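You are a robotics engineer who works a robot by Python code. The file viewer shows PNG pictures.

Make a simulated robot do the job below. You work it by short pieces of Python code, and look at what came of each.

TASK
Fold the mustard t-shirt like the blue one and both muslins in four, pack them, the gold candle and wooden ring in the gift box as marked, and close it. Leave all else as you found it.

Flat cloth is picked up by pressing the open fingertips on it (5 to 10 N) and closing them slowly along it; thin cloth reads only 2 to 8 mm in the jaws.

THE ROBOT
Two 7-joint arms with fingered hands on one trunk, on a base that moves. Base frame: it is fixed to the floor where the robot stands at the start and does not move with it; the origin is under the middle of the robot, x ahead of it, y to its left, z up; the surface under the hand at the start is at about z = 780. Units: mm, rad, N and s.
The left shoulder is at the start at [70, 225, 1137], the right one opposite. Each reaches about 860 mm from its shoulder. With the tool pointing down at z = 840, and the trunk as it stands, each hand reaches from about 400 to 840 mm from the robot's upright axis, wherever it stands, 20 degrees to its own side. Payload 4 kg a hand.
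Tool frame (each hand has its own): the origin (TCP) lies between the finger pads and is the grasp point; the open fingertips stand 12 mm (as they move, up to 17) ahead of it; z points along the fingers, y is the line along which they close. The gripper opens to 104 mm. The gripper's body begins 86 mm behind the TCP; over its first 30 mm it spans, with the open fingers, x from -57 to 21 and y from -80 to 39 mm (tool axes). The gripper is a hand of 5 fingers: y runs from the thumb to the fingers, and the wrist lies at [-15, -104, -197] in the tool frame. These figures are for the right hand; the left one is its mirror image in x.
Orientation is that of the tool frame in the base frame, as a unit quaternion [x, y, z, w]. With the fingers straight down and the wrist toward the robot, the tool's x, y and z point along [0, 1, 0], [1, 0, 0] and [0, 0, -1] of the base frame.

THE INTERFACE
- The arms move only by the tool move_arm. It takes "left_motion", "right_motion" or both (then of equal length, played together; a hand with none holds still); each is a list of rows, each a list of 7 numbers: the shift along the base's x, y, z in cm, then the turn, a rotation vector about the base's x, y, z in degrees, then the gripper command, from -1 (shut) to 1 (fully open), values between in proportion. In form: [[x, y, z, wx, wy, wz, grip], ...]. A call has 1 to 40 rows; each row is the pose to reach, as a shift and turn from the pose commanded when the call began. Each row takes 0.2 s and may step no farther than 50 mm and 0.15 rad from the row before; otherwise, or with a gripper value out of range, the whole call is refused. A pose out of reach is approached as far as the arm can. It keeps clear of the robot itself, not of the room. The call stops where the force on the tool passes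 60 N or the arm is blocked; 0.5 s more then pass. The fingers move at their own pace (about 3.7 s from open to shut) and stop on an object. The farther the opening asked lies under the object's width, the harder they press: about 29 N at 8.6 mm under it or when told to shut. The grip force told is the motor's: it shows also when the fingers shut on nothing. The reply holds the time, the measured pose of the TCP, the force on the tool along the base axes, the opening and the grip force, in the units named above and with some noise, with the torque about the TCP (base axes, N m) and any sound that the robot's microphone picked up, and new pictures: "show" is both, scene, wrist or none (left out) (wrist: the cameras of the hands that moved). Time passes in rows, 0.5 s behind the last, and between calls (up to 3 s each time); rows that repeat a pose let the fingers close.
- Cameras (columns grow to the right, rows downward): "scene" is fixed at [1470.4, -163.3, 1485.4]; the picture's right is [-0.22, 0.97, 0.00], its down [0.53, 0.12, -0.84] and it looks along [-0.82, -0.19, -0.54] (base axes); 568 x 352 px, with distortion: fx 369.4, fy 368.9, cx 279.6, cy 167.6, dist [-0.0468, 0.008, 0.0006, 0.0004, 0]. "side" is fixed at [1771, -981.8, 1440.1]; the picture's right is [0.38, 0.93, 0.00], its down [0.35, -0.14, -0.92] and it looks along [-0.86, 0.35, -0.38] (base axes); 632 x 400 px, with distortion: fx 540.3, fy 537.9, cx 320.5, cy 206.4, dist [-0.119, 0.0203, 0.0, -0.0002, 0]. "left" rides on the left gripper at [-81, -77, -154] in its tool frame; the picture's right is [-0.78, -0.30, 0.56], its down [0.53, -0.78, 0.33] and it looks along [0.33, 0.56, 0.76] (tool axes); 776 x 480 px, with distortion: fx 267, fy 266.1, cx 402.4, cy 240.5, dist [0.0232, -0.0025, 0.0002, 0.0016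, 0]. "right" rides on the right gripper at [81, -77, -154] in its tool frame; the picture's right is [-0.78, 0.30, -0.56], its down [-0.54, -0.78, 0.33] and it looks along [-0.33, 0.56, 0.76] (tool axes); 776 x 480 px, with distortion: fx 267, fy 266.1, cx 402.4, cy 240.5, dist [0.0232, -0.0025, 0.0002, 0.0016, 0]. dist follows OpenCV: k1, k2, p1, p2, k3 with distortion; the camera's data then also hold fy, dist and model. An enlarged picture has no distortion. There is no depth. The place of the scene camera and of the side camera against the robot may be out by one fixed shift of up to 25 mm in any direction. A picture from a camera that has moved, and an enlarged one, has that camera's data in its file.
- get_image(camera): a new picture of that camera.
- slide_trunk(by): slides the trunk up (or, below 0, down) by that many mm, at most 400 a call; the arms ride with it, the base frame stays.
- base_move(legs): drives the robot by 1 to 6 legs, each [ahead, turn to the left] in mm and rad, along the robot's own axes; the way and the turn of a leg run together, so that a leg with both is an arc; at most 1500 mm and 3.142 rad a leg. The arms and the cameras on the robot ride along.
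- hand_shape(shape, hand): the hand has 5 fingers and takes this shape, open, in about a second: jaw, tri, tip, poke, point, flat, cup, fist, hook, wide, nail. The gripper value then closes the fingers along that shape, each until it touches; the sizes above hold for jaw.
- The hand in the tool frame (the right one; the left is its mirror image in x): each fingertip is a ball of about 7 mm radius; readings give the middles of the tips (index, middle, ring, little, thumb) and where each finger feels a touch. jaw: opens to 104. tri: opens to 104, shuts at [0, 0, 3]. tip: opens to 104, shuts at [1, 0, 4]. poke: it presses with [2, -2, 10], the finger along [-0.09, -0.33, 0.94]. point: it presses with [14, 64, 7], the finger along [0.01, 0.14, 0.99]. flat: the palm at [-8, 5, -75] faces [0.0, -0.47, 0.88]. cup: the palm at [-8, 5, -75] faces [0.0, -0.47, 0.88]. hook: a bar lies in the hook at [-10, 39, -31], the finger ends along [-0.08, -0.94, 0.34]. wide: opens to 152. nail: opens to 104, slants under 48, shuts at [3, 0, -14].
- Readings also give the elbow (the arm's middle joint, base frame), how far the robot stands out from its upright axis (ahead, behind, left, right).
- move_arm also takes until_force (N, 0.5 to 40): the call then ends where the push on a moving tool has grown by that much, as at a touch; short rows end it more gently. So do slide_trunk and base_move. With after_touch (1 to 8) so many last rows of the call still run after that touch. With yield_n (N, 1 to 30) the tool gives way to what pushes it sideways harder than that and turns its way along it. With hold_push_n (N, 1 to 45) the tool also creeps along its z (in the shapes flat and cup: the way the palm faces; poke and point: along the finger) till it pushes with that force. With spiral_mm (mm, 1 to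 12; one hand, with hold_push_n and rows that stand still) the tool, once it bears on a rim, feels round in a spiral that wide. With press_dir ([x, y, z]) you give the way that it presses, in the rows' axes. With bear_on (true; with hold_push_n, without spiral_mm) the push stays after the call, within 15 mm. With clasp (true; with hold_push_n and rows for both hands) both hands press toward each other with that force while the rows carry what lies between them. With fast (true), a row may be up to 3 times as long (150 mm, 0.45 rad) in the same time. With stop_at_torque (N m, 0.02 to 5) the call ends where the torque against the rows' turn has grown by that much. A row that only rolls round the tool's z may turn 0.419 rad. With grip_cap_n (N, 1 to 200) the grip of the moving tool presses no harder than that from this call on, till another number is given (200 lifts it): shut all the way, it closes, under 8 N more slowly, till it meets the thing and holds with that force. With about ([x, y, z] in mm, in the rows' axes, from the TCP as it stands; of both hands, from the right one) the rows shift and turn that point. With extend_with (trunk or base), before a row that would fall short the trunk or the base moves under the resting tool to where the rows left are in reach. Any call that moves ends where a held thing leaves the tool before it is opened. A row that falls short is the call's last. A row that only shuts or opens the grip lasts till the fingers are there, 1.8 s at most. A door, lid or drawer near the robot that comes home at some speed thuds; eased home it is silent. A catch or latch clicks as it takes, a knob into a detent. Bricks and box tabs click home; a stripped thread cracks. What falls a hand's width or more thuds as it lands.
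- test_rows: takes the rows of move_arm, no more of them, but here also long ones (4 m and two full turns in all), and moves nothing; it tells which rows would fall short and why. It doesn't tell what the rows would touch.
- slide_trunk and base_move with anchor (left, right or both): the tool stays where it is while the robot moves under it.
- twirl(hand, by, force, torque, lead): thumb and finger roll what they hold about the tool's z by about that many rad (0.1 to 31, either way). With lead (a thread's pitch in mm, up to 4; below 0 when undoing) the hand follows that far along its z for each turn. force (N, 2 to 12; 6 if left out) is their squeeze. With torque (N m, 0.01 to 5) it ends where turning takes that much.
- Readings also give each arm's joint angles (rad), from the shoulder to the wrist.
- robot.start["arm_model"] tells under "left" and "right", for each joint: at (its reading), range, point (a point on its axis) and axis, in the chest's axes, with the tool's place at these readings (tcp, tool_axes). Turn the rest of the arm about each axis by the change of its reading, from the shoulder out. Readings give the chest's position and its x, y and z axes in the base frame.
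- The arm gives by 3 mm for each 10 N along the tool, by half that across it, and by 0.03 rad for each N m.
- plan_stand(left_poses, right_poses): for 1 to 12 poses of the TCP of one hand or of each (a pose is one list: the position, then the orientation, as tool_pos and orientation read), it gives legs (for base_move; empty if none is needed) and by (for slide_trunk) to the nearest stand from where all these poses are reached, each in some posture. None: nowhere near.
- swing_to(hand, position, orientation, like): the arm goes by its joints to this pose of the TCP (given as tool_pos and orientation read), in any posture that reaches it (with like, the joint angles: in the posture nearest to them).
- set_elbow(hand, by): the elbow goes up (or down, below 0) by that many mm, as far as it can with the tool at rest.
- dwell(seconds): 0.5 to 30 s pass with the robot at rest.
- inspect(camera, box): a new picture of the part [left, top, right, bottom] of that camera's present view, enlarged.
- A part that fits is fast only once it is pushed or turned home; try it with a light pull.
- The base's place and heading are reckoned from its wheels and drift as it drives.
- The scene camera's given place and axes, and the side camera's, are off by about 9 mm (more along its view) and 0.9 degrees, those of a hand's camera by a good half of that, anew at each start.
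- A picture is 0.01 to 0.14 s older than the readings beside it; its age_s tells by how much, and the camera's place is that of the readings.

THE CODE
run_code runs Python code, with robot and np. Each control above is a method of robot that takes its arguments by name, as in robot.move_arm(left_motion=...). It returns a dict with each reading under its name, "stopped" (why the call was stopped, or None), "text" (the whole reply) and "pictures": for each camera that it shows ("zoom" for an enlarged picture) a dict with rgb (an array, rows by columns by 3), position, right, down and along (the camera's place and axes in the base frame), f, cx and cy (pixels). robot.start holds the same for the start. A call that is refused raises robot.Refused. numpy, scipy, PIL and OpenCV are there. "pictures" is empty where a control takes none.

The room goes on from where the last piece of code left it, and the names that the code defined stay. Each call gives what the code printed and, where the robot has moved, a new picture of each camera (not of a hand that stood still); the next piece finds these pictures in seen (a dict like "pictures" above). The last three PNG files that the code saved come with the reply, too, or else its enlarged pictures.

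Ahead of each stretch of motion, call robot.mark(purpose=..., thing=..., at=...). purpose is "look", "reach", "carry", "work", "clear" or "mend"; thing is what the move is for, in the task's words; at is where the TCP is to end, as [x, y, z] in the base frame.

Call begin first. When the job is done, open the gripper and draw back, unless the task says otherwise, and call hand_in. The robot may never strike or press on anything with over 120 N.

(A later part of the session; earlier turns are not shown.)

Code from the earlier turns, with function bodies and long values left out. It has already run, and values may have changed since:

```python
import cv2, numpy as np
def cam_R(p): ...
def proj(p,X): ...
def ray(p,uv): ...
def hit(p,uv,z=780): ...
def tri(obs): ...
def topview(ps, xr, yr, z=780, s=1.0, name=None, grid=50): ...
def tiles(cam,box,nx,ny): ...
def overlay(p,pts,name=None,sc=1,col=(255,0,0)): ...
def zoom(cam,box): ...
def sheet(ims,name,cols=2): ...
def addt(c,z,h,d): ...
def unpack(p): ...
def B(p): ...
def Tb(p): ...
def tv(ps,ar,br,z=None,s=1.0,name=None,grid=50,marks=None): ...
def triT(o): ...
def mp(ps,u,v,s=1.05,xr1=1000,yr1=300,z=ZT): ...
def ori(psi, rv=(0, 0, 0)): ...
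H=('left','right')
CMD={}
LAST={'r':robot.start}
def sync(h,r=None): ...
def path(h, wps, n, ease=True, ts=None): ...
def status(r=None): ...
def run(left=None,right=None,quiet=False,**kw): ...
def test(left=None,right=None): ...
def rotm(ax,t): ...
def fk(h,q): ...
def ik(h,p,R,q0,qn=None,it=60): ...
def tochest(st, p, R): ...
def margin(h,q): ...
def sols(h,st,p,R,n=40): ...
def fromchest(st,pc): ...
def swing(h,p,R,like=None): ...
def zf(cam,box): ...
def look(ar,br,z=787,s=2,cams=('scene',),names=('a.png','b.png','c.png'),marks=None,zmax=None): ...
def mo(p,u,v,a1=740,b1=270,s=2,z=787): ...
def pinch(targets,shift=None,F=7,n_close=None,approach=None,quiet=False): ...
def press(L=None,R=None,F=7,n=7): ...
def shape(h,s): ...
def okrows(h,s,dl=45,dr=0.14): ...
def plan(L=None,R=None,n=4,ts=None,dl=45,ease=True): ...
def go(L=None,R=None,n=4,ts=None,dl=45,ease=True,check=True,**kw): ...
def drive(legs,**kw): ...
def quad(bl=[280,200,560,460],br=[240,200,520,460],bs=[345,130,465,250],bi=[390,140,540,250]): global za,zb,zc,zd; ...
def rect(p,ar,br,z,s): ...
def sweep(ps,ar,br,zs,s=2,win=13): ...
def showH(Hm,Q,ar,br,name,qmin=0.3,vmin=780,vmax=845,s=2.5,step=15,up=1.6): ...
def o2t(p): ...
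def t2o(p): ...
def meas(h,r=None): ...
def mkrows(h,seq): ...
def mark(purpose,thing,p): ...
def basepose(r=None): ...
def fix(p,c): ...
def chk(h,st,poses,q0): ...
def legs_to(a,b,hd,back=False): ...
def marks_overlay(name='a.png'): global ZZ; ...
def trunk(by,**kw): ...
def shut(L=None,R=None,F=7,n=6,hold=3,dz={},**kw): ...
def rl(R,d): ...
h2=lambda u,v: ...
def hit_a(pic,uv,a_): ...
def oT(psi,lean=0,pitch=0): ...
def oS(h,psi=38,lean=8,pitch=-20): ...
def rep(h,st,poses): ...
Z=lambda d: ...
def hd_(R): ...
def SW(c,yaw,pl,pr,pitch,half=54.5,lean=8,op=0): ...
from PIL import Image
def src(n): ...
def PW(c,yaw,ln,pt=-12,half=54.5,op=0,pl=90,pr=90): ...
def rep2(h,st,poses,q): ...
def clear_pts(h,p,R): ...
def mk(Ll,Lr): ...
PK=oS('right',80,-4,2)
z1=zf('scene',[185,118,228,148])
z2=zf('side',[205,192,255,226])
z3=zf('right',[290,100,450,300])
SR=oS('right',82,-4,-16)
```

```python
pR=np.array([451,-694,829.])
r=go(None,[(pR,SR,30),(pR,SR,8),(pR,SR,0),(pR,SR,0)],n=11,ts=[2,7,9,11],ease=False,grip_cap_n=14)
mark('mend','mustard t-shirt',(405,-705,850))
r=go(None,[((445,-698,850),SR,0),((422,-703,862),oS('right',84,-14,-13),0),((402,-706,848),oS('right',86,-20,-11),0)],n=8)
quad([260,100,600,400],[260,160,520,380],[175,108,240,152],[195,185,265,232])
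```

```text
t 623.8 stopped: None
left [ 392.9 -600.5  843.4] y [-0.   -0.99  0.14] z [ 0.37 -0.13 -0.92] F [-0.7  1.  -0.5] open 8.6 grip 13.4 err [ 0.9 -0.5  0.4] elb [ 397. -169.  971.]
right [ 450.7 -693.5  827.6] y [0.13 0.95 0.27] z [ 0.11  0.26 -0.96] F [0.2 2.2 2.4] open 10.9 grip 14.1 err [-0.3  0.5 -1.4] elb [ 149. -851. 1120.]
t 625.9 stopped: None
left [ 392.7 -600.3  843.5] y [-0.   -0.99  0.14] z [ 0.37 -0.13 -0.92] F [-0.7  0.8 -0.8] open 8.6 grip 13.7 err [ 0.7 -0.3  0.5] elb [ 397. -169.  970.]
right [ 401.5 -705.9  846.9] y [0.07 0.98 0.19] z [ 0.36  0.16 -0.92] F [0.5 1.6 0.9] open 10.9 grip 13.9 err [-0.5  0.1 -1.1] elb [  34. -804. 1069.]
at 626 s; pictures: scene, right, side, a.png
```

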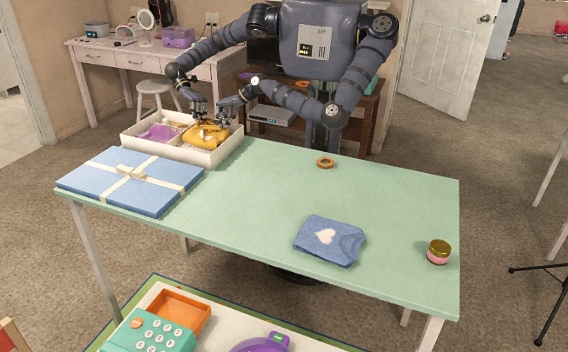

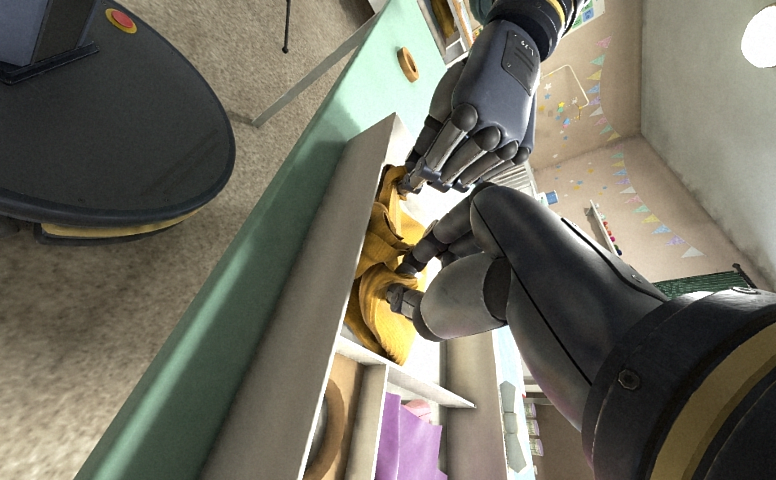

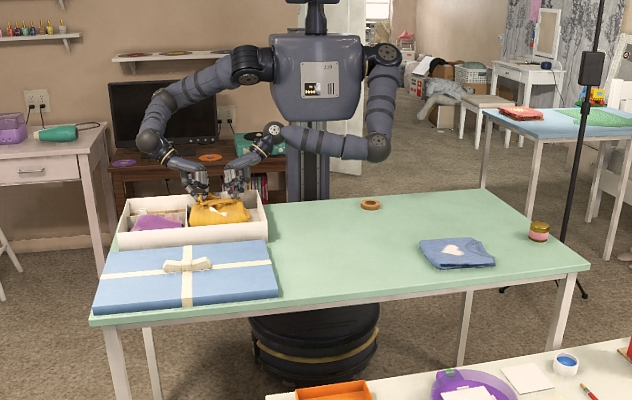

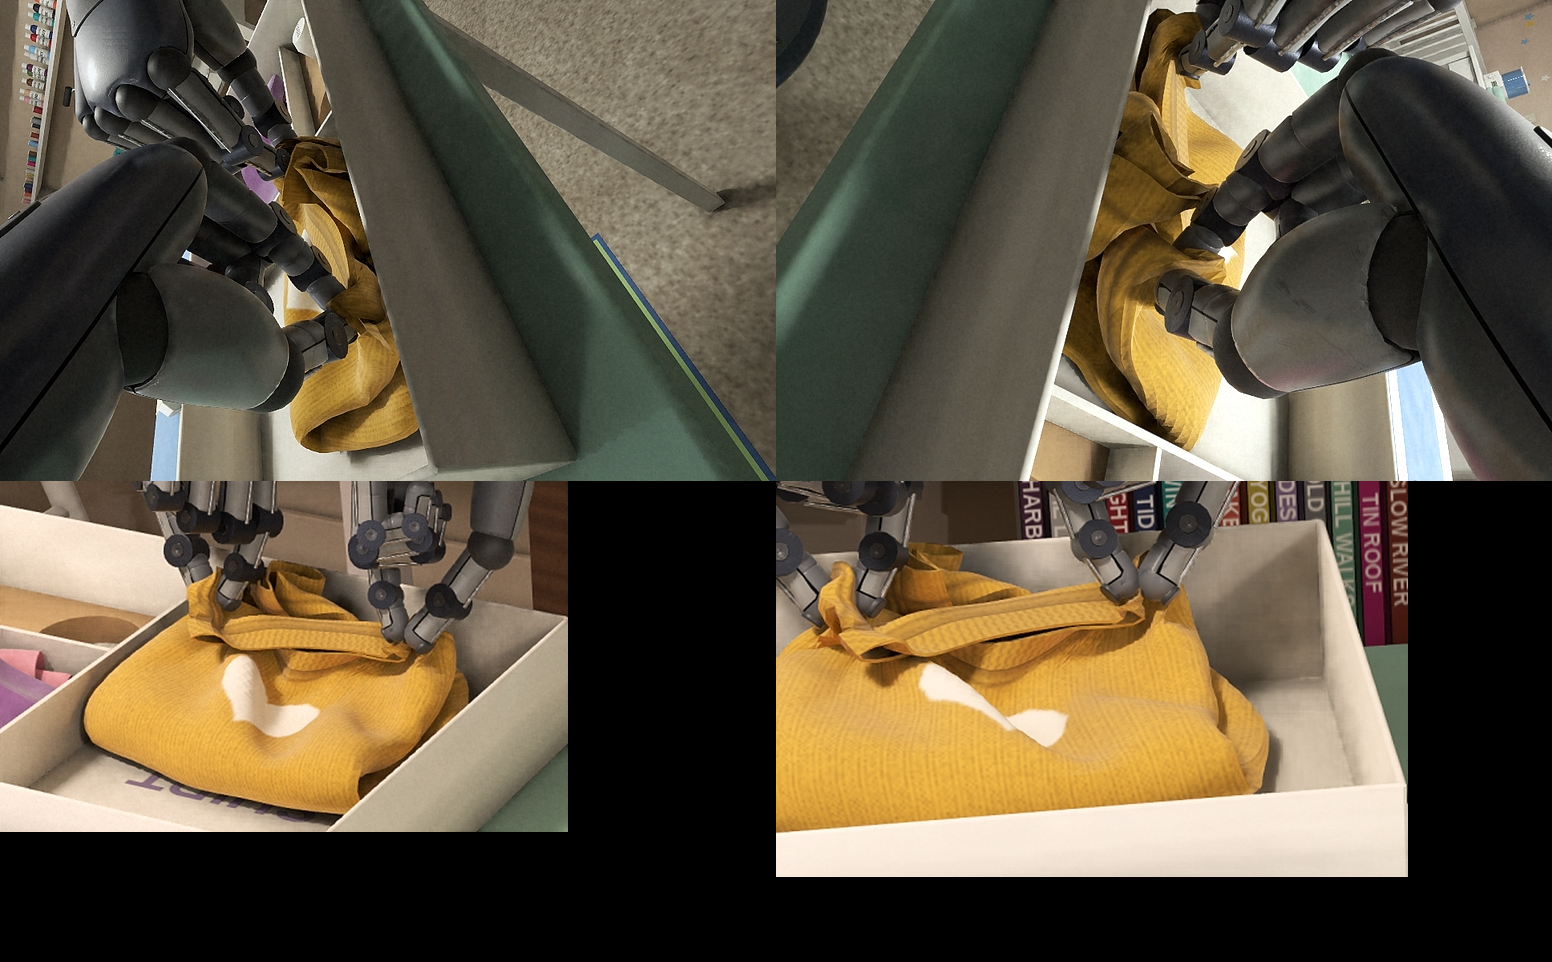

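```python
for h in H: sync(h);CMD[h][2]=0
W=[PW((420,-652,900),0,-18,-10,half=53,pl=88,pr=85),PW((465,-640,1030),0,-12,-10,half=53.5,pl=84,pr=80),PW((490,-560,1135),0,-10,-10,half=54,pl=80,pr=76),PW((480,-440,1160),0,-10,-10,half=54,pl=78,pr=76),PW((450,-355,1150),0,-10,-10,half=54,pl=78,pr=78)]
a=plan([w[0] for w in W],[w[1] for w in W],n=24);t=test(**a)
if 'every row is in reach' in t['text']:
    mark('mend','mustard t-shirt',(450,-409,1150))
    r=run(**a)
    quad([250,100,650,440],[130,100,530,440],[190,40,340,190],[230,80,400,240])
```

```text
every row is in reach
left fingertips at the last pose, as now bent (base frame): [[392.0, -379.0, 1149.0], [392.0, -360.0, 1208.0], [406.0, -355.0, 1216.0], [417.0, -352.0, 1224.0], [393.0, -366.0, 1148.0]]
right fingertips at the last pose, as now bent (base frame): [[378.0, -470.0, 1149.0], [369.0, -488.0, 1208.0], [382.0, -497.0, 1218.0], [391.0, -504.0, 1224.0], [373.0, -483.0, 1148.0]]
t 631.2 stopped: None
left [ 450.5 -300.5 1149.6] y [ 0.2  -0.97  0.17] z [ 0.21 -0.12 -0.97] F [-0.1  0.2  0.1] open 8.6 grip 13.7 err [ 0.5  0.5 -0.4] elb [ 423.  130. 1256.]
right [ 450.2 -408.7 1149.8] y [0.2  0.96 0.17] z [ 0.2   0.13 -0.97] F [1.4 1.3 2.8] open 10.9 grip 14.0 err [ 0.2  0.3 -0.2] elb [ 270. -818. 1329.]
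at 632 s; pictures: scene, right, left, side, a.png
```

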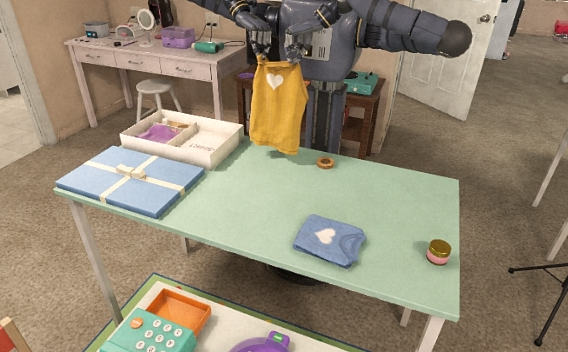

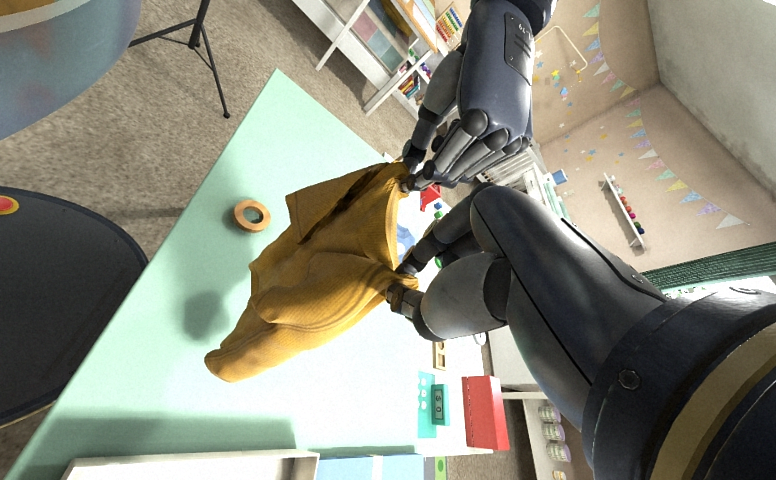

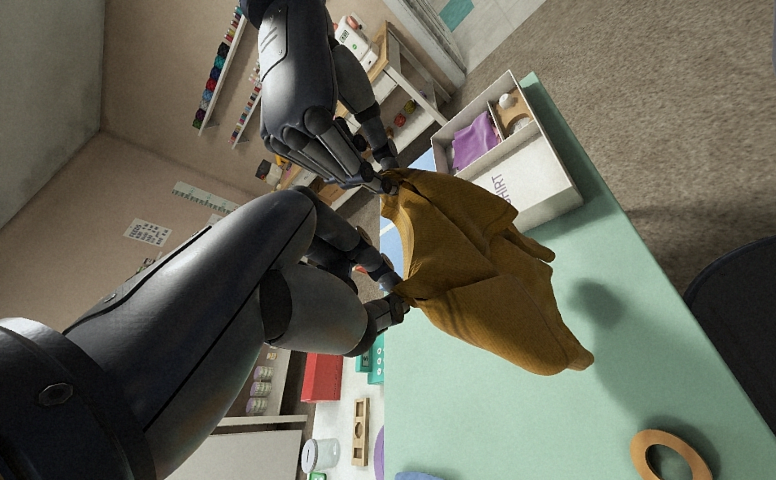

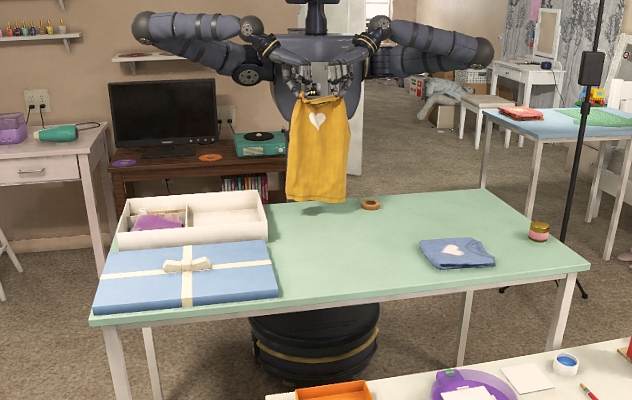

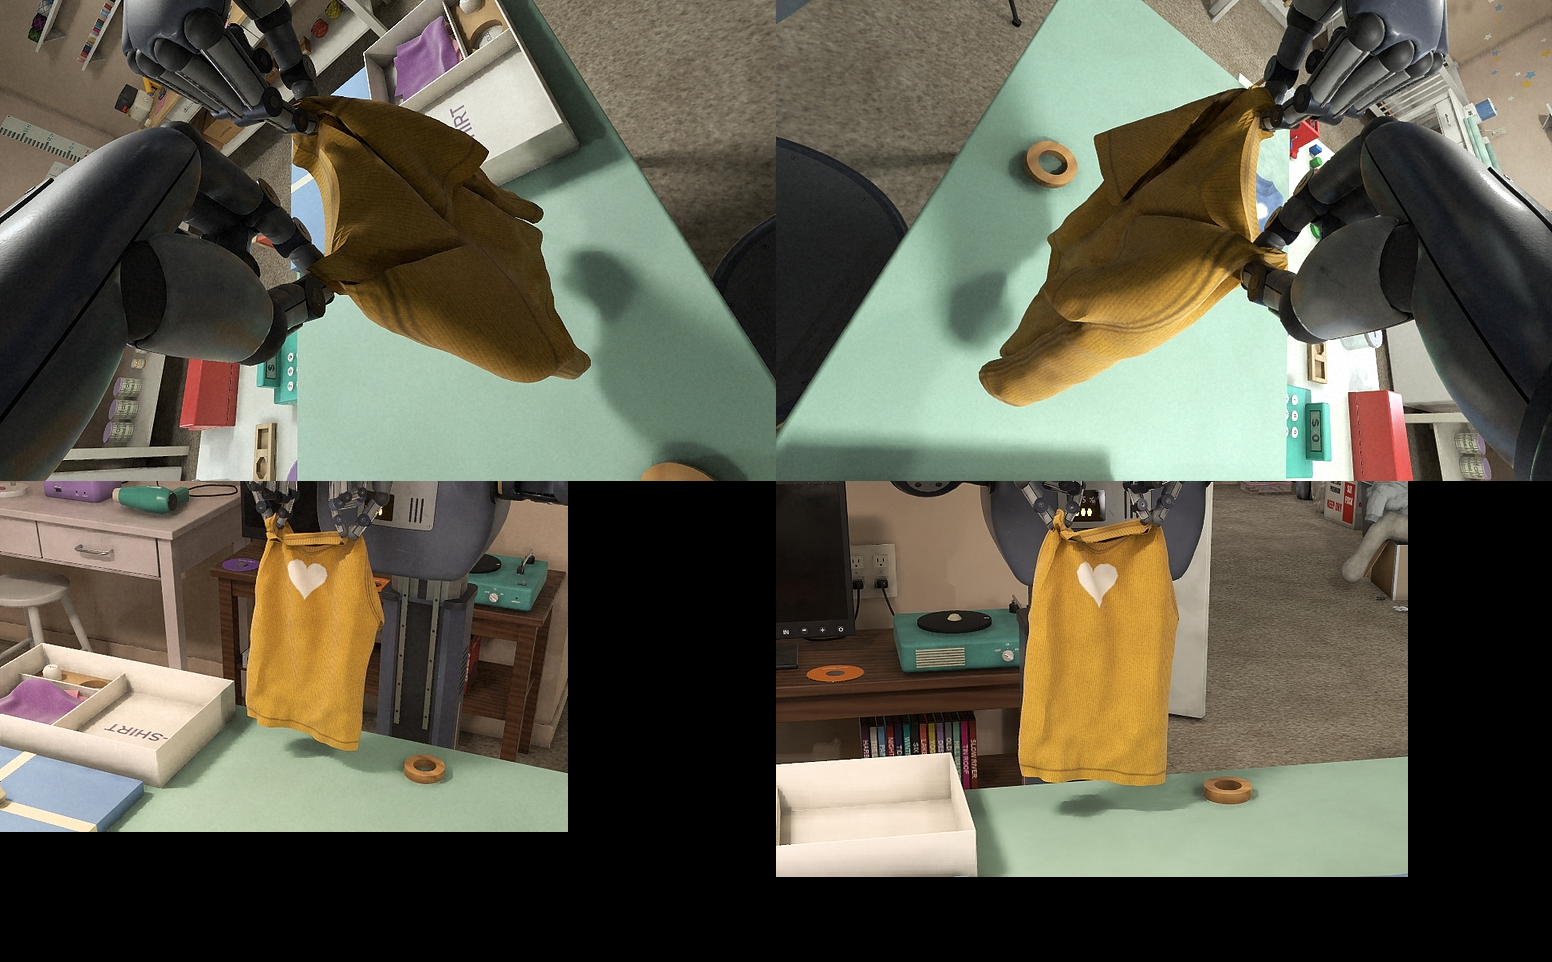

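```python
status()
print(CMD)
ps=robot.get_image(camera='side')['pictures']['side']; pc=robot.get_image(camera='scene')['pictures']['scene']
from PIL import Image
a=zf('scene',[100,20,400,330]) 
Image.fromarray(a['rgb']).save('a.png')
b=zf('side',[200,40,520,360])
Image.fromarray(b['rgb']).save('b.png')
```

```text
t 631.2 stopped: None
left [ 450.5 -300.5 1149.6] y [ 0.2  -0.97  0.17] z [ 0.21 -0.12 -0.97] F [-0.1  0.2  0.1] open 8.6 grip 13.7 err [ 0.5  0.5 -0.4] elb [ 423.  130. 1256.]
right [ 450.2 -408.7 1149.8] y [0.2  0.96 0.17] z [ 0.2   0.13 -0.97] F [1.4 1.3 2.8] open 10.9 grip 14.0 err [ 0.2  0.3 -0.2] elb [ 270. -818. 1329.]
{'left': [array([ 450., -301., 1150.]), Rotation.from_matrix(array([[ 0.95701804,  0.20475305,  0.20540854],
                            [ 0.2342478 , -0.96328734, -0.13116961],
                            [ 0.17101007,  0.17364818, -0.96984631]])), np.float64(0.0)], 'right': [array([ 450., -409., 1150.]), Rotation.from_matrix(array([[-0.95701804,  0.20475305,  0.20540854],
                            [ 0.2342478 ,  0.96328734,  0.13116961],
                            [-0.17101007,  0.17364818, -0.96984631]])), np.float64(0.0)]}
at 633 s; pictures: a.png, b.png
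```

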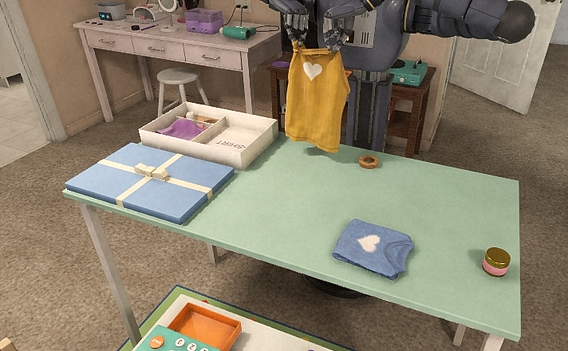

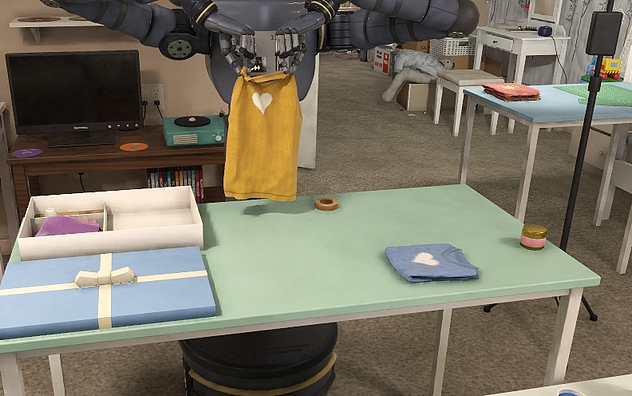

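```python
quad([200,100,700,480],[100,100,600,480],[230,20,400,170],[180,50,350,220])
```

```text
at 633 s; pictures: a.png
```

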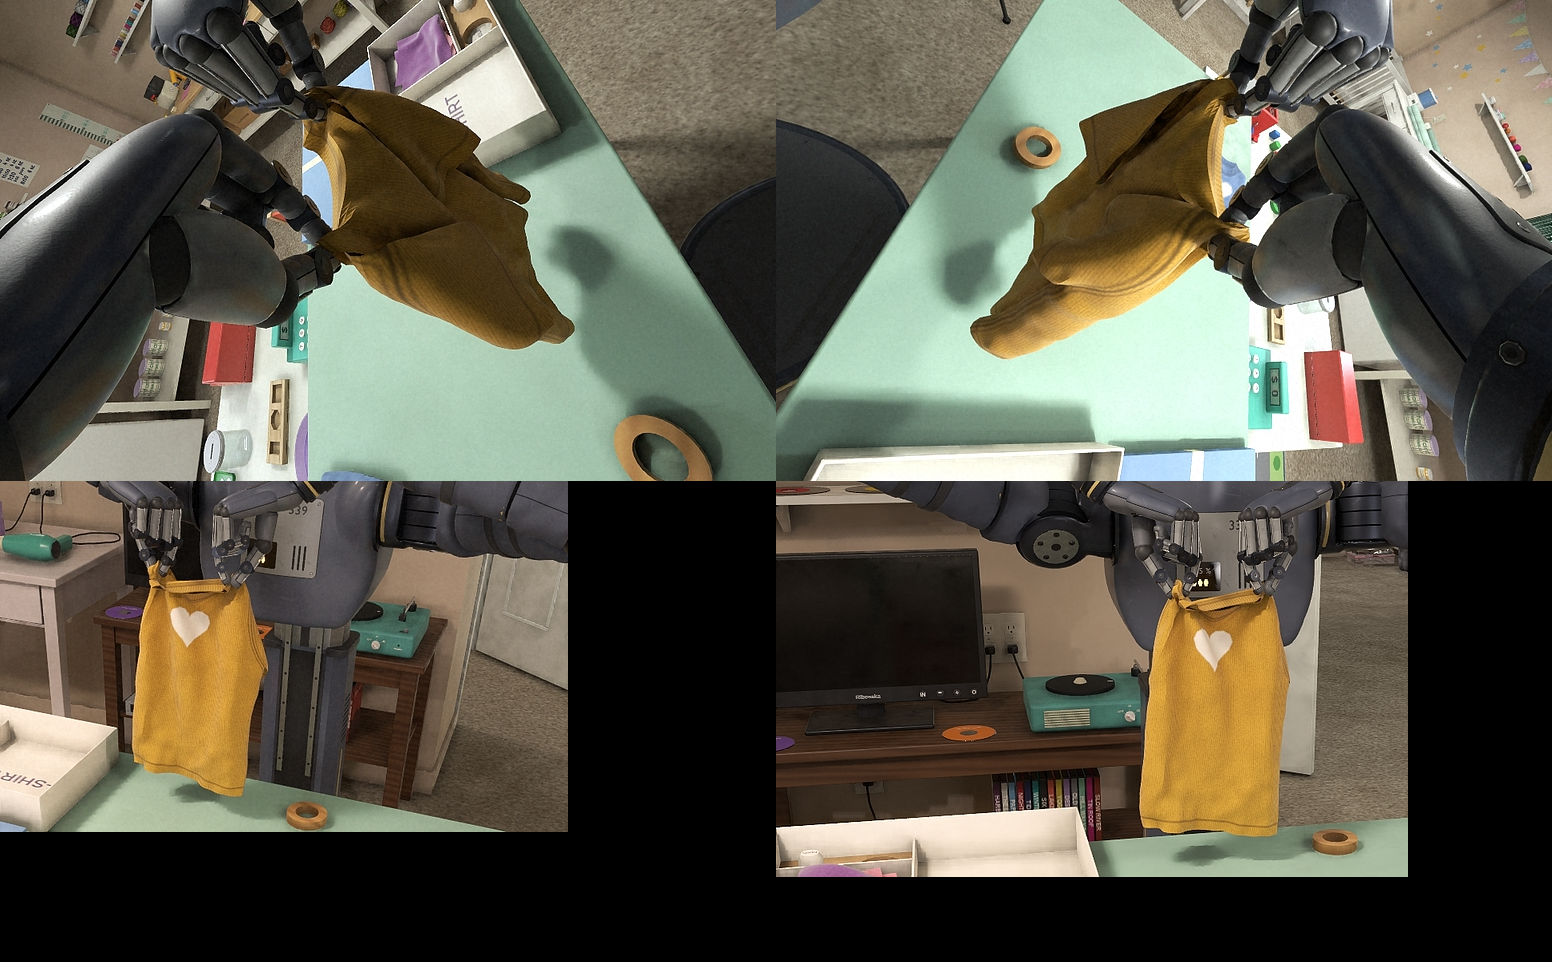

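```python
def seq(items):
    L=[];R=[]
    for it in items:
        l,r=it;L.append(l);R.append(r)
    return L,R
L,R=seq([PW((452,-355,1128),0,-10,-10,half=54,pl=78,pr=78),
         PW((500,-355,1075),0,-10,-10,half=54,pl=78,pr=78),
         PW((600,-355,975),0,-12,-10,half=54,pl=76,pr=76),
         PW((700,-355,875),0,-14,-10,half=54,pl=74,pr=74),
         PW((760,-355,822),0,-16,-10,half=54,pl=72,pr=72),
         PW((782,-355,803),0,-16,-10,half=54,pl=72,pr=72)])
a=plan(L,R,n=22)
print(robot.test_rows(**{h+'_motion':mkrows(h,s) for h,s in a.items()})['text'])
for h,w in(('left',L[-1]),('right',R[-1])): print(h,clear_pts(h,w[0],w[1]))
```

```text
right hand would fall short: row 14, 15, 16, 17, 18, 19, 20, 21, 22 (row 14: joint 1, 5 at its end (1 is at the shoulder); short by 23.0 mm and 0.0 rad; another posture of the arm reaches the last pose; with extend_with the robot looks for a place from which the rows are in reach)
left fingertips at the last pose, as now bent (base frame): [[721.0, -434.0, 801.0], [712.0, -416.0, 861.0], [725.0, -410.0, 870.0], [734.0, -406.0, 879.0], [720.0, -421.0, 800.0]]
right fingertips at the last pose, as now bent (base frame): [[706.0, -526.0, 802.0], [690.0, -540.0, 861.0], [701.0, -550.0, 872.0], [708.0, -558.0, 879.0], [700.0, -538.0, 801.0]]
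left {'cam': array([ 629., -239.,  920.]), 'palm': array([ 723., -283.,  888.]), 'thb': array([ 722., -220.,  882.]), 'wrist': array([ 702., -184.,  976.])}
right {'cam': array([ 629., -471.,  920.]), 'palm': array([ 723., -427.,  888.]), 'thb': array([ 722., -490.,  882.]), 'wrist': array([ 702., -526.,  976.])}
at 633 s; pictures: scene, side
```

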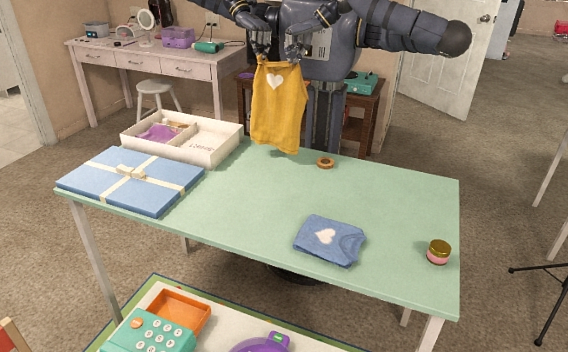

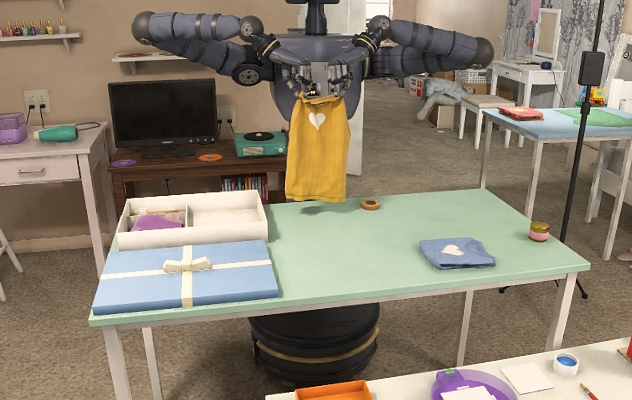

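```python
r=LAST['r']
for h in H:
    print(h,np.round(r[h+'_joint angles'],2)); m=robot.start['arm_model'][h]; print(np.round(m['lo'],2),np.round(m['hi'],2))
def drape(psis,leans,aend=782,pt=-10,b=-355):
    pts=[(452,1128),(500,1075),(600,975),(700,875),(760,822),(782,803)]
    return seq([PW((p[0]+(aend-782)*min(1,i/2),b,p[1]),0,leans[i],pt,half=54,pl=psis[i],pr=psis[i]) for i,p in enumerate(pts)])
def tt(L,R,n=22):
    a=plan(L,R,n=n)
    print(robot.test_rows(**{h+'_motion':mkrows(h,s) for h,s in a.items()})['text'].split('\n')[0][:250])
for ps_,ln in [([78]*6,[-10]*6),([78,75,70,62,58,55],[-10,-8,-5,0,0,0]),([78,78,78,78,78,78],[-10,-5,0,5,5,5]),([78,80,85,90,90,90],[-10,-10,-10,-10,-10,-10]),([78,70,60,52,50,50],[-10,-5,0,5,8,8])]:
    print(ps_,ln);tt(*drape(ps_,ln))
```

```text
left [ 1.77  0.76 -1.25  2.38  1.57 -1.06  0.36]
[-1.15 -0.4  -2.57  0.03 -2.86 -2.01 -3.  ] [2.97 2.57 2.57 2.51 2.86 2.01 3.  ]
right [-0.62  2.04  1.07  2.42  2.1  -0.7  -0.22]
[-1.15 -0.4  -2.57  0.03 -2.86 -2.01 -3.  ] [2.97 2.57 2.57 2.51 2.86 2.01 3.  ]
[78, 78, 78, 78, 78, 78] [-10, -10, -10, -10, -10, -10]
right hand would fall short: row 13, 14, 15, 16, 17, 18, 19, 20, 21, 22 (row 13: joint 1, 5 at its end (1 is at the shoulder); short by 7.0 mm and 0.0 rad; another posture of the arm reaches the last pose; with extend_with the robot looks for a place
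[78, 75, 70, 62, 58, 55] [-10, -8, -5, 0, 0, 0]
right hand would fall short: row 14, 15, 16, 17, 18, 19, 20, 21, 22 (row 14: joint 1, 5 at its end (1 is at the shoulder); short by 27.0 mm and 0.035 rad; another posture of the arm reaches the last pose; with extend_with the robot looks for a place 
[78, 78, 78, 78, 78, 78] [-10, -5, 0, 5, 5, 5]
left hand would fall short: row 22 (row 22: the arm is stretched; short by 13.0 mm and 0.0 rad; the last pose is in reach with the trunk moved by -50.0 mm; with extend_with the robot looks for a place from which the rows are in reach)
[78, 80, 85, 90, 90, 90] [-10, -10, -10, -10, -10, -10]
right hand would fall short: row 13, 14, 15, 16, 17, 18, 19, 20, 21, 22 (row 13: joint 1, 5 at its end (1 is at the shoulder); short by 24.0 mm and 0.017 rad; another posture of the arm reaches the last pose; with extend_with the robot looks for a pl
[78, 70, 60, 52, 50, 50] [-10, -5, 0, 5, 8, 8]
right hand would fall short: row 14, 15, 16, 17, 18, 19, 20, 21, 22 (row 14: joint 1, 2, 5 at its end (1 is at the shoulder); short by 19.0 mm and 0.017 rad; another posture of the arm reaches the last pose; with extend_with the robot looks for a pla
at 633 s; pictures: scene, side
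```

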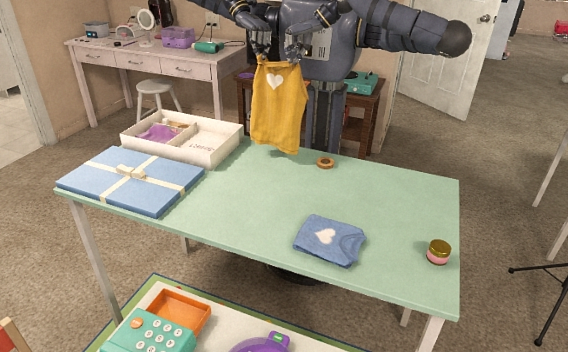

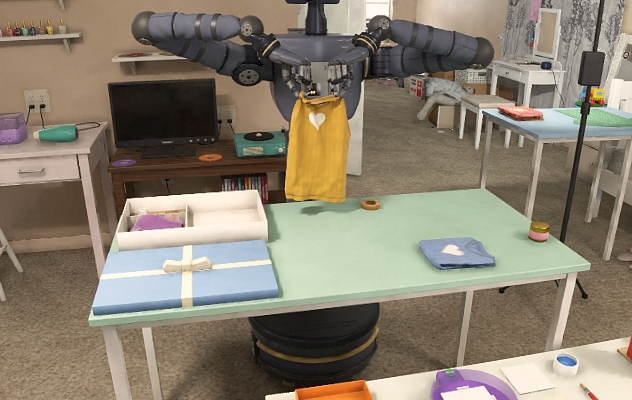

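```python
for ps_,ln,ae in [([78]*6,[-10,-5,0,4,0,-5],782),([78]*6,[-10,-5,0,0,-5,-8],782),([78,78,78,76,74,72],[-10,-4,2,2,-3,-8],780)]:
    print(ps_,ln);tt(*drape(ps_,ln,ae))
```

```text
[78, 78, 78, 78, 78, 78] [-10, -5, 0, 4, 0, -5]
right hand would fall short: row 12, 13, 14, 15, 16, 17, 18, 19, 20, 21, 22 (row 12: joint 1, 5 at its end (1 is at the shoulder); short by 5.0 mm and 0.0 rad; another posture of the arm reaches the last pose; with extend_with the robot looks for a p
[78, 78, 78, 78, 78, 78] [-10, -5, 0, 0, -5, -8]
right hand would fall short: row 13, 14, 15, 16, 17, 18, 19, 20, 21, 22 (row 13: joint 1, 5 at its end (1 is at the shoulder); short by 29.0 mm and 0.0 rad; another posture of the arm reaches the last pose; with extend_with the robot looks for a plac
[78, 78, 78, 76, 74, 72] [-10, -4, 2, 2, -3, -8]
right hand would fall short: row 12, 13, 14, 15, 16, 17, 18, 19, 20, 21, 22 (row 12: joint 1, 5 at its end (1 is at the shoulder); short by 9.0 mm and 0.0 rad; another posture of the arm reaches the last pose; with extend_with the robot looks for a p
at 633 s; pictures: scene, side
```

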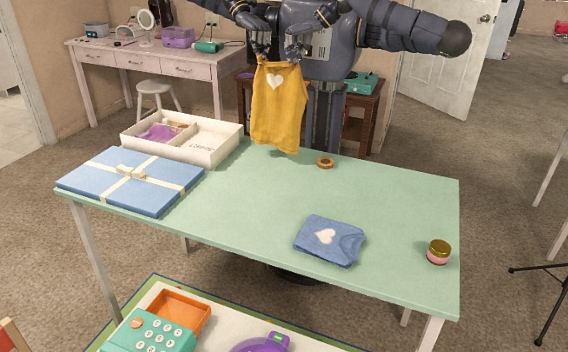

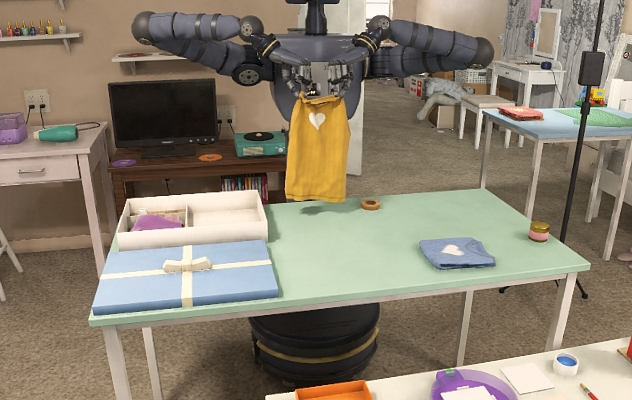

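```python
mark('mend','mustard t-shirt',CMD['right'][0])
r=robot.set_elbow(hand='right',by=-130);LAST['r']=r;status(r);print(np.round(r['right_joint angles'],2))
L,R=drape([78,78,76,74,72,72],[-10,-10,-12,-14,-16,-16]);tt(L,R)
```

```text
t 634.5 stopped: None
left [ 450.5 -300.2 1149.7] y [ 0.2  -0.97  0.17] z [ 0.21 -0.12 -0.97] F [0.1 0.1 0.1] open 8.6 grip 14.6 err [ 0.5  0.8 -0.3] elb [ 423.  130. 1256.]
right [ 450.1 -408.8 1150. ] y [0.2  0.96 0.17] z [ 0.2   0.13 -0.97] F [0.8 0.1 3.4] open 10.9 grip 14.6 err [0.1 0.2 0. ] elb [ 304. -826. 1266.]
[-1.13  1.99  1.63  2.41  1.93 -0.92 -0.08]
right hand would fall short: row 14, 15, 16, 17, 18, 19, 20, 21, 22 (row 14: joint 1, 5 at its end (1 is at the shoulder); short by 23.0 mm and 0.0 rad; another posture of the arm reaches the last pose; with extend_with the robot looks for a place fr
at 635 s; pictures: scene, side
```

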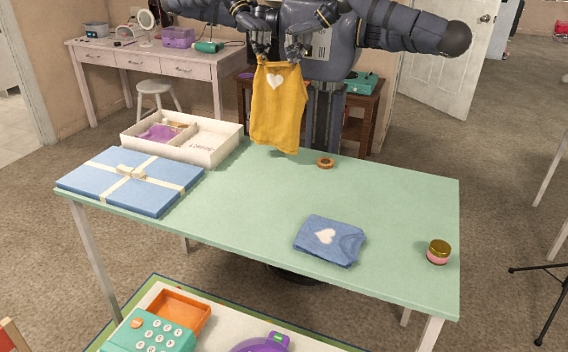

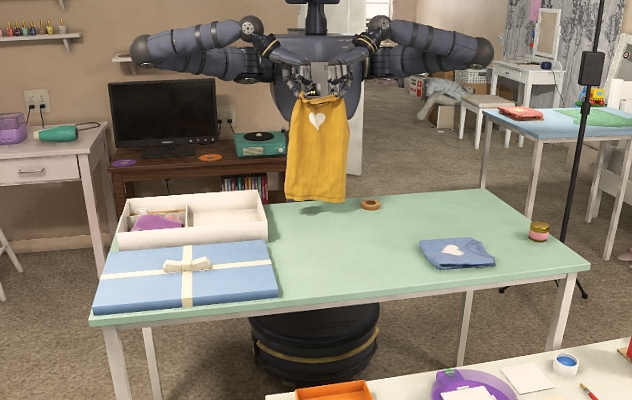

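```python
L,_=drape([78]*6,[-10,-8,-6,-5,-5,-5],778);_,R=drape([78]*6,[-8,-3,3,6,6,6],778)
a=plan(L,R,n=22)
print(robot.test_rows(**{h+'_motion':mkrows(h,s) for h,s in a.items()})['text'])
```

```text
right hand would fall short: row 12, 13, 14, 15, 16, 17, 18, 19, 20, 21, 22 (row 12: joint 1, 5 at its end (1 is at the shoulder); short by 11.0 mm and 0.017 rad; the last pose is in reach with the trunk moved by -50.0 mm; with extend_with the robot looks for a place from which the rows are in reach)
left fingertips at the last pose, as now bent (base frame): [[716.0, -434.0, 802.0], [720.0, -414.0, 861.0], [735.0, -410.0, 868.0], [747.0, -406.0, 875.0], [716.0, -421.0, 801.0]]
right fingertips at the last pose, as now bent (base frame): [[701.0, -525.0, 802.0], [708.0, -549.0, 860.0], [723.0, -558.0, 864.0], [734.0, -565.0, 868.0], [696.0, -538.0, 801.0]]
at 635 s; pictures: scene, side
```

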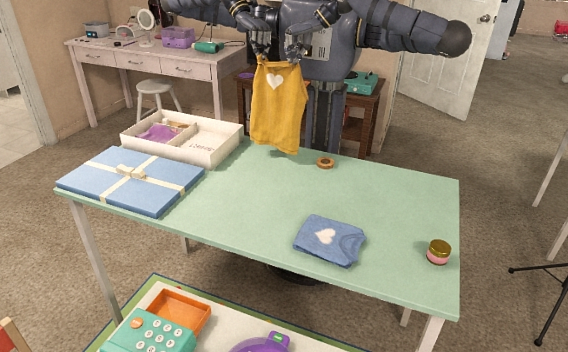

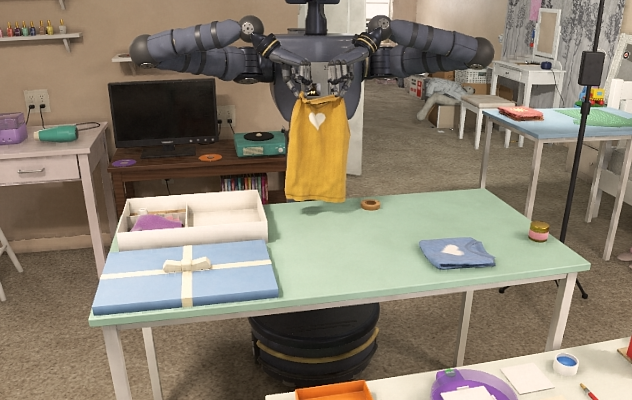

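```python
q0=np.array(LAST['r']['right_joint angles']);print(basepose())
for lns in ([-10,-10,-12,-14,-16,-16],[-8,-5,-3,0,0,0]):
  L,R=drape([78]*6,lns,778)
  for z in (1200,1135,1080,1030):
    print(z,lns);rep2('right',(104.7,-308,-0.8,z),[(CMD['right'][0],CMD['right'][1])]+[(w[0],w[1]) for w in R],q0)
    rep2('left',(104.7,-308,-0.8,z),[(CMD['left'][0],CMD['left'][1])]+[(w[0],w[1]) for w in L],LAST['r']['left_joint angles'])
print(LAST['r']['trunk travel left (down, up)'])
```

```text
[ 1.04657393e+02 -3.08161906e+02 -8.27831871e-01  1.19890000e+03]
1200 [-10, -10, -12, -14, -16, -16]
  right ['e0 m0.09(j4) [260, -814, 1352]', 'e0 m0.06(j4) [256, -804, 1371]', 'e0 m0.16(j4) [304, -789, 1362]', 'e0 m0.05(j1) [388, -764, 1296]', 'e224 m0.00(j1) [425, -720, 1300]', 'e376 m0.00(j1) [435, -704, 1305]', 'e433 m0.00(j1) [435, -704, 1305]']
  left ['e0 m0.12(j4) [440, 117, 1216]', 'e0 m0.09(j4) [444, 111, 1181]', 'e0 m0.19(j4) [433, 116, 1133]', 'e0 m0.51(j4) [422, 106, 1084]', 'e0 m0.92(j2) [433, 61, 1047]', 'e0 m0.76(j2) [443, 12, 1028]', 'e0 m0.67(j2) [449, -16, 1023]']
1135 [-10, -10, -12, -14, -16, -16]
  right ['e0 m0.22(j4) [249, -808, 1303]', 'e0 m0.17(j4) [236, -800, 1320]', 'e0 m0.23(j4) [279, -790, 1314]', 'e0 m0.21(j1) [367, -767, 1264]', 'e103 m0.00(j1) [425, -721, 1235]', 'e253 m0.00(j1) [435, -704, 1239]', 'e318 m0.00(j1) [435, -704, 1239]']
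  left ['e0 m0.24(j4) [444, 105, 1189]', 'e0 m0.20(j4) [452, 99, 1158]', 'e0 m0.25(j4) [448, 104, 1106]', 'e0 m0.49(j4) [437, 101, 1047]', 'e0 m0.91(j4) [443, 66, 1007]', 'e0 m0.81(j2) [453, 27, 990]', 'e0 m0.74(j2) [458, 5, 984]']
1080 [-10, -10, -12, -14, -16, -16]
  right ['e0 m0.35(j4) [243, -799, 1264]', 'e0 m0.26(j5) [224, -791, 1281]', 'e0 m0.32(j4) [262, -785, 1276]', 'e0 m0.24(j2) [349, -766, 1234]', 'e28 m0.00(j1) [420, -728, 1179]', 'e154 m0.00(j1) [435, -705, 1184]', 'e224 m0.00(j1) [435, -704, 1184]']
  left ['e0 m0.38(j4) [445, 91, 1165]', 'e0 m0.33(j4) [456, 86, 1137]', 'e0 m0.34(j4) [458, 92, 1085]', 'e0 m0.52(j4) [450, 93, 1019]', 'e0 m0.88(j4) [453, 66, 975]', 'e0 m0.83(j2) [462, 33, 957]', 'e0 m0.77(j2) [466, 15, 952]']
1030 [-10, -10, -12, -14, -16, -16]
  right ['e0 m0.27(j5) [241, -787, 1231]', 'e0 m0.16(j5) [217, -780, 1246]', 'e0 m0.23(j5) [250, -776, 1241]', 'e0 m0.22(j2) [334, -762, 1206]', 'e0 m0.03(j1) [412, -734, 1135]', 'e84 m0.00(j1) [435, -704, 1135]', 'e146 m0.00(j1) [435, -704, 1134]']
  left ['e0 m0.52(j4) [444, 77, 1143]', 'e0 m0.46(j4) [456, 72, 1118]', 'e0 m0.44(j4) [463, 79, 1066]', 'e0 m0.57(j4) [460, 84, 995]', 'e0 m0.88(j4) [462, 63, 947]', 'e0 m0.83(j2) [469, 34, 929]', 'e0 m0.78(j2) [474, 18, 924]']
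1200 [-8, -5, -3, 0, 0, 0]
  right ['e0 m0.09(j4) [260, -814, 1352]', 'e0 m0.08(j4) [260, -804, 1368]', 'e0 m0.22(j4) [312, -793, 1350]', 'e8 m0.00(j1) [394, -762, 1287]', 'e246 m0.00(j1) [435, -705, 1304]', 'e406 m0.00(j1) [435, -704, 1305]', 'e462 m0.00(j1) [435, -704, 1305]']
  left ['e0 m0.12(j4) [440, 117, 1216]', 'e0 m0.11(j4) [443, 113, 1178]', 'e0 m0.24(j4) [432, 116, 1130]', 'e0 m0.62(j4) [426, 98, 1078]', 'e0 m0.83(j2) [442, 33, 1039]', 'e0 m0.61(j2) [462, -36, 1037]', 'e0 m0.44(j4) [474, -81, 1053]']
1135 [-8, -5, -3, 0, 0, 0]
  right ['e0 m0.22(j4) [249, -808, 1303]', 'e0 m0.20(j4) [240, -800, 1319]', 'e0 m0.28(j4) [288, -790, 1309]', 'e0 m0.14(j1) [377, -765, 1251]', 'e135 m0.00(j1) [435, -705, 1239]', 'e311 m0.00(j1) [435, -704, 1240]', 'e371 m0.00(j1) [435, -704, 1240]']
  left ['e0 m0.24(j4) [444, 105, 1189]', 'e0 m0.22(j4) [452, 100, 1155]', 'e0 m0.30(j4) [448, 103, 1101]', 'e0 m0.60(j4) [441, 93, 1041]', 'e0 m0.85(j2) [453, 40, 1001]', 'e0 m0.67(j2) [469, -16, 994]', 'e0 m0.58(j2) [477, -47, 1000]']
1080 [-8, -5, -3, 0, 0, 0]
  right ['e0 m0.35(j4) [243, -799, 1264]', 'e0 m0.23(j5) [229, -791, 1280]', 'e0 m0.26(j5) [271, -783, 1273]', 'e0 m0.22(j2) [362, -761, 1225]', 'e45 m0.00(j1) [435, -704, 1184]', 'e235 m0.00(j1) [435, -704, 1185]', 'e299 m0.00(j1) [435, -704, 1185]']
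  left ['e0 m0.38(j4) [445, 91, 1165]', 'e0 m0.34(j4) [456, 86, 1134]', 'e0 m0.39(j4) [459, 90, 1079]', 'e0 m0.63(j4) [454, 85, 1012]', 'e0 m0.85(j6) [463, 41, 970]', 'e0 m0.70(j2) [476, -7, 961]', 'e0 m0.62(j2) [483, -33, 964]']
1030 [-8, -5, -3, 0, 0, 0]
  right ['e0 m0.27(j5) [241, -787, 1231]', 'e0 m0.13(j5) [221, -779, 1246]', 'e0 m0.15(j5) [260, -774, 1240]', 'e0 m0.20(j2) [349, -755, 1199]', 'e5 m0.00(j1) [431, -710, 1134]', 'e174 m0.00(j1) [435, -704, 1135]', 'e241 m0.00(j1) [435, -704, 1136]']
  left ['e0 m0.52(j4) [444, 77, 1143]', 'e0 m0.48(j4) [457, 72, 1114]', 'e0 m0.49(j4) [465, 77, 1060]', 'e0 m0.68(j4) [464, 75, 988]', 'e0 m0.78(j6) [472, 39, 943]', 'e0 m0.71(j2) [484, -4, 934]', 'e0 m0.64(j2) [489, -26, 935]']
[-695.0, 245.0]
at 635 s; pictures: none, as the robot has not moved
```

```python
m=robot.start['arm_model']['right'];print(np.round(m['P'],1),np.round(m['A'],3),m['at'])
def detour(db,pt,da=0):
    l=PW((450+da,-355+db,1150),0,-10,-10,half=54,pl=78,pr=78)[0]
    r_=PW((450+da,-355+db,1150),0,-10,pt,half=54,pl=78,pr=78)[1]
    return l,r_
for db,pt in [(-45,-35),(-55,-35),(-65,-35),(-65,-42)]:
    l,r_=detour(db,pt)
    L,R=drape([78,78,76,74,72,72],[-10,-10,-12,-14,-16,-16],778)
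    a=plan([l]+L,[r_]+R,n=30)
    t=robot.test_rows(**{h+'_motion':mkrows(h,s) for h,s in a.items()})['text']
    print(db,pt,[x[:200] for x in t.split('\n') if 'fingertips' not in x])
```

```text
[[ 6.980e+01 -1.548e+02  1.000e-01]
 [ 6.980e+01 -2.248e+02  1.000e-01]
 [ 7.740e+01 -2.792e+02  8.250e+01]
 [ 1.110e+02 -4.155e+02  2.670e+02]
 [ 1.812e+02 -4.340e+02  1.966e+02]
 [ 3.075e+02 -4.429e+02  2.800e+01]
 [ 3.407e+02 -4.429e+02 -1.590e+01]] [[ 0.    -1.     0.   ]
 [-0.996  0.     0.091]
 [ 0.076 -0.55   0.832]
 [ 0.592  0.697  0.406]
 [ 0.599 -0.042 -0.8  ]
 [ 0.796 -0.08   0.6  ]
 [ 0.602  0.001 -0.798]] [-0.09146, 2.55935, -0.58469, 2.20959, 0.8519, 0.04381, 1.49051]
-45 -35 ['every row is in reach']
-55 -35 ['every row is in reach']
-65 -35 ['every row is in reach']
-65 -42 ['every row is in reach']
at 635 s; pictures: scene, side
```

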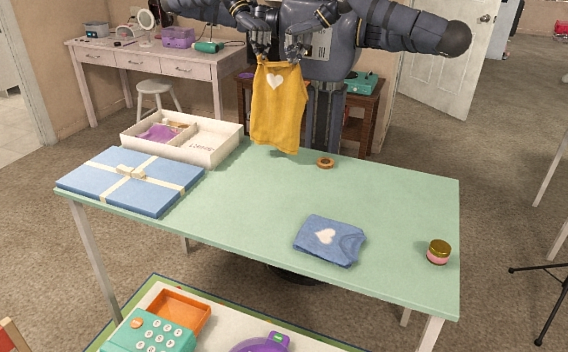

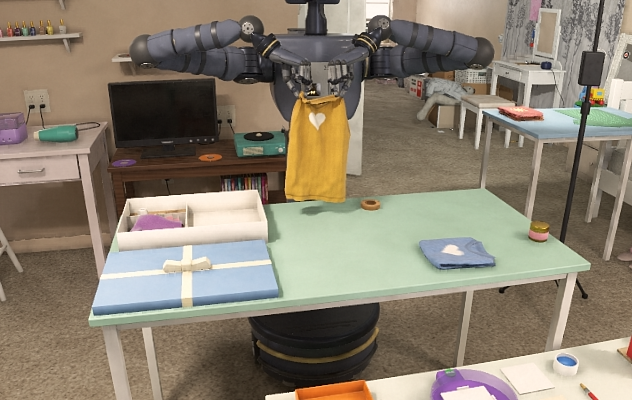

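```python
for db,pt in [(-10,-20),(-10,-28),(-10,-35),(-25,-28),(-25,-35)]:
    l,r_=detour(db,pt)
    L,R=drape([78,78,76,74,72,72],[-10,-10,-12,-14,-16,-16],778,b=-365)
    _,R2=drape([78,78,76,74,72,72],[-10,-10,-12,-14,-16,-16],778,b=-365,pt=pt)
    _,R3=drape([78,78,76,74,72,72],[-10,-10,-12,-14,-16,-16],778,b=-365,pt=(pt-10)/2)
    R=[R2[0],R2[1],R3[2]]+R[3:]
    a=plan([l]+L,[r_]+R,n=28)
    t=robot.test_rows(**{h+'_motion':mkrows(h,s) for h,s in a.items()})['text']
    print(db,pt,[x[:200] for x in t.split('\n') if 'fingertips' not in x])
```

```text
-10 -20 ['right hand would fall short: row 18, 19, 20, 21, 22, 23, 24, 25, 26, 27, 28 (row 18: joint 1, 5 at its end (1 is at the shoulder); short by 23.0 mm and 0.017 rad; another posture of the arm reaches th']
-10 -28 ['right hand would fall short: row 17, 18, 19, 20, 21, 22, 23, 24, 25, 26, 27, 28 (row 17: joint 1, 5 at its end (1 is at the shoulder); short by 8.0 mm and 0.0 rad; another posture of the arm reaches t']
-10 -35 ['right hand would fall short: row 16, 17, 18, 19, 20, 21, 22, 23, 24, 25, 26, 27, 28 (row 16: joint 1, 5 at its end (1 is at the shoulder); short by 9.0 mm and 0.0 rad; another posture of the arm reach']
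-25 -28 ['right hand would fall short: row 17, 18, 19, 20, 21, 22, 23, 24, 25, 26, 27, 28 (row 17: joint 1, 5 at its end (1 is at the shoulder); short by 6.0 mm and 0.0 rad; another posture of the arm reaches t']
-25 -35 ['right hand would fall short: row 17, 18, 19, 20, 21, 22, 23, 24, 25, 26, 27, 28 (row 17: joint 1, 5 at its end (1 is at the shoulder); short by 30.0 mm and 0.035 rad; another posture of the arm reache']
at 635 s; pictures: scene, side
```

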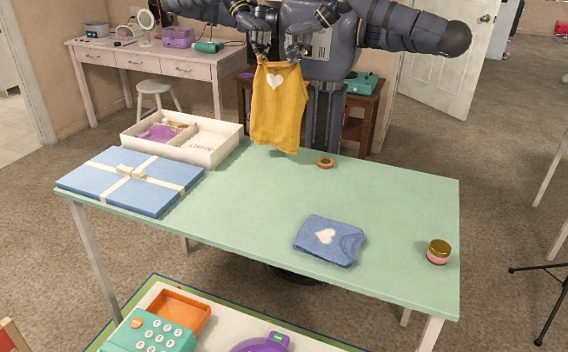

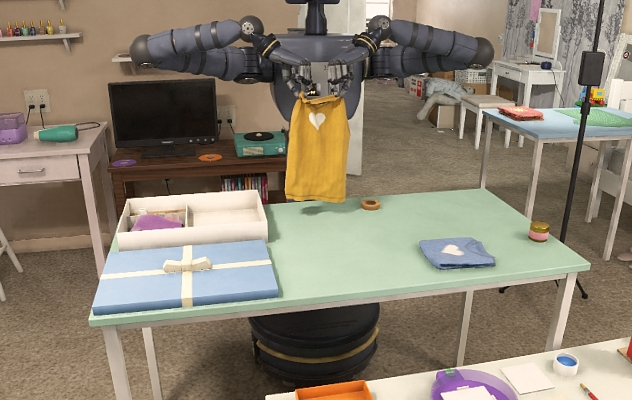

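```python
l,r_=detour(-55,-35)
l2,r2=PW((450,-360,1140),0,-10,-10,half=54,pl=78,pr=78)
mark('mend','mustard t-shirt',r2[0])
r=go([l,l2],[r_,r2],n=12)
print(np.round(r['right_joint angles'],2))
L,R=drape([78,78,76,74,72,72],[-10,-10,-12,-14,-16,-16],778,b=-360)
a=plan(L,R,n=22)
print(robot.test_rows(**{h+'_motion':mkrows(h,s) for h,s in a.items()})['text'])
```

```text
t 637.8 stopped: None
left [ 450.1 -305.8 1139.9] y [ 0.2  -0.96  0.17] z [ 0.21 -0.13 -0.97] F [ 0.  -0.7 -0.1] open 8.6 grip 14.0 err [ 0.1  0.2 -0.1] elb [ 427.  127. 1249.]
right [ 450.3 -414.2 1139.7] y [0.2  0.96 0.17] z [ 0.2   0.13 -0.97] F [-0.1  2.1 -0.7] open 10.9 grip 14.0 err [ 0.3 -0.2 -0.3] elb [ 274. -825. 1309.]
[-0.72  2.    1.15  2.43  2.03 -0.73 -0.2 ]
right hand would fall short: row 14, 15, 16, 17, 18, 19, 20, 21, 22 (row 14: joint 1, 5 at its end (1 is at the shoulder); short by 25.0 mm and 0.0 rad; another posture of the arm reaches the last pose; with extend_with the robot looks for a place from which the rows are in reach)
left fingertips at the last pose, as now bent (base frame): [[716.0, -439.0, 801.0], [707.0, -420.0, 861.0], [720.0, -415.0, 870.0], [729.0, -410.0, 879.0], [715.0, -426.0, 800.0]]
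right fingertips at the last pose, as now bent (base frame): [[702.0, -530.0, 802.0], [685.0, -544.0, 861.0], [696.0, -554.0, 872.0], [704.0, -562.0, 879.0], [695.0, -542.0, 801.0]]
at 638 s; pictures: scene, right, left, side
```

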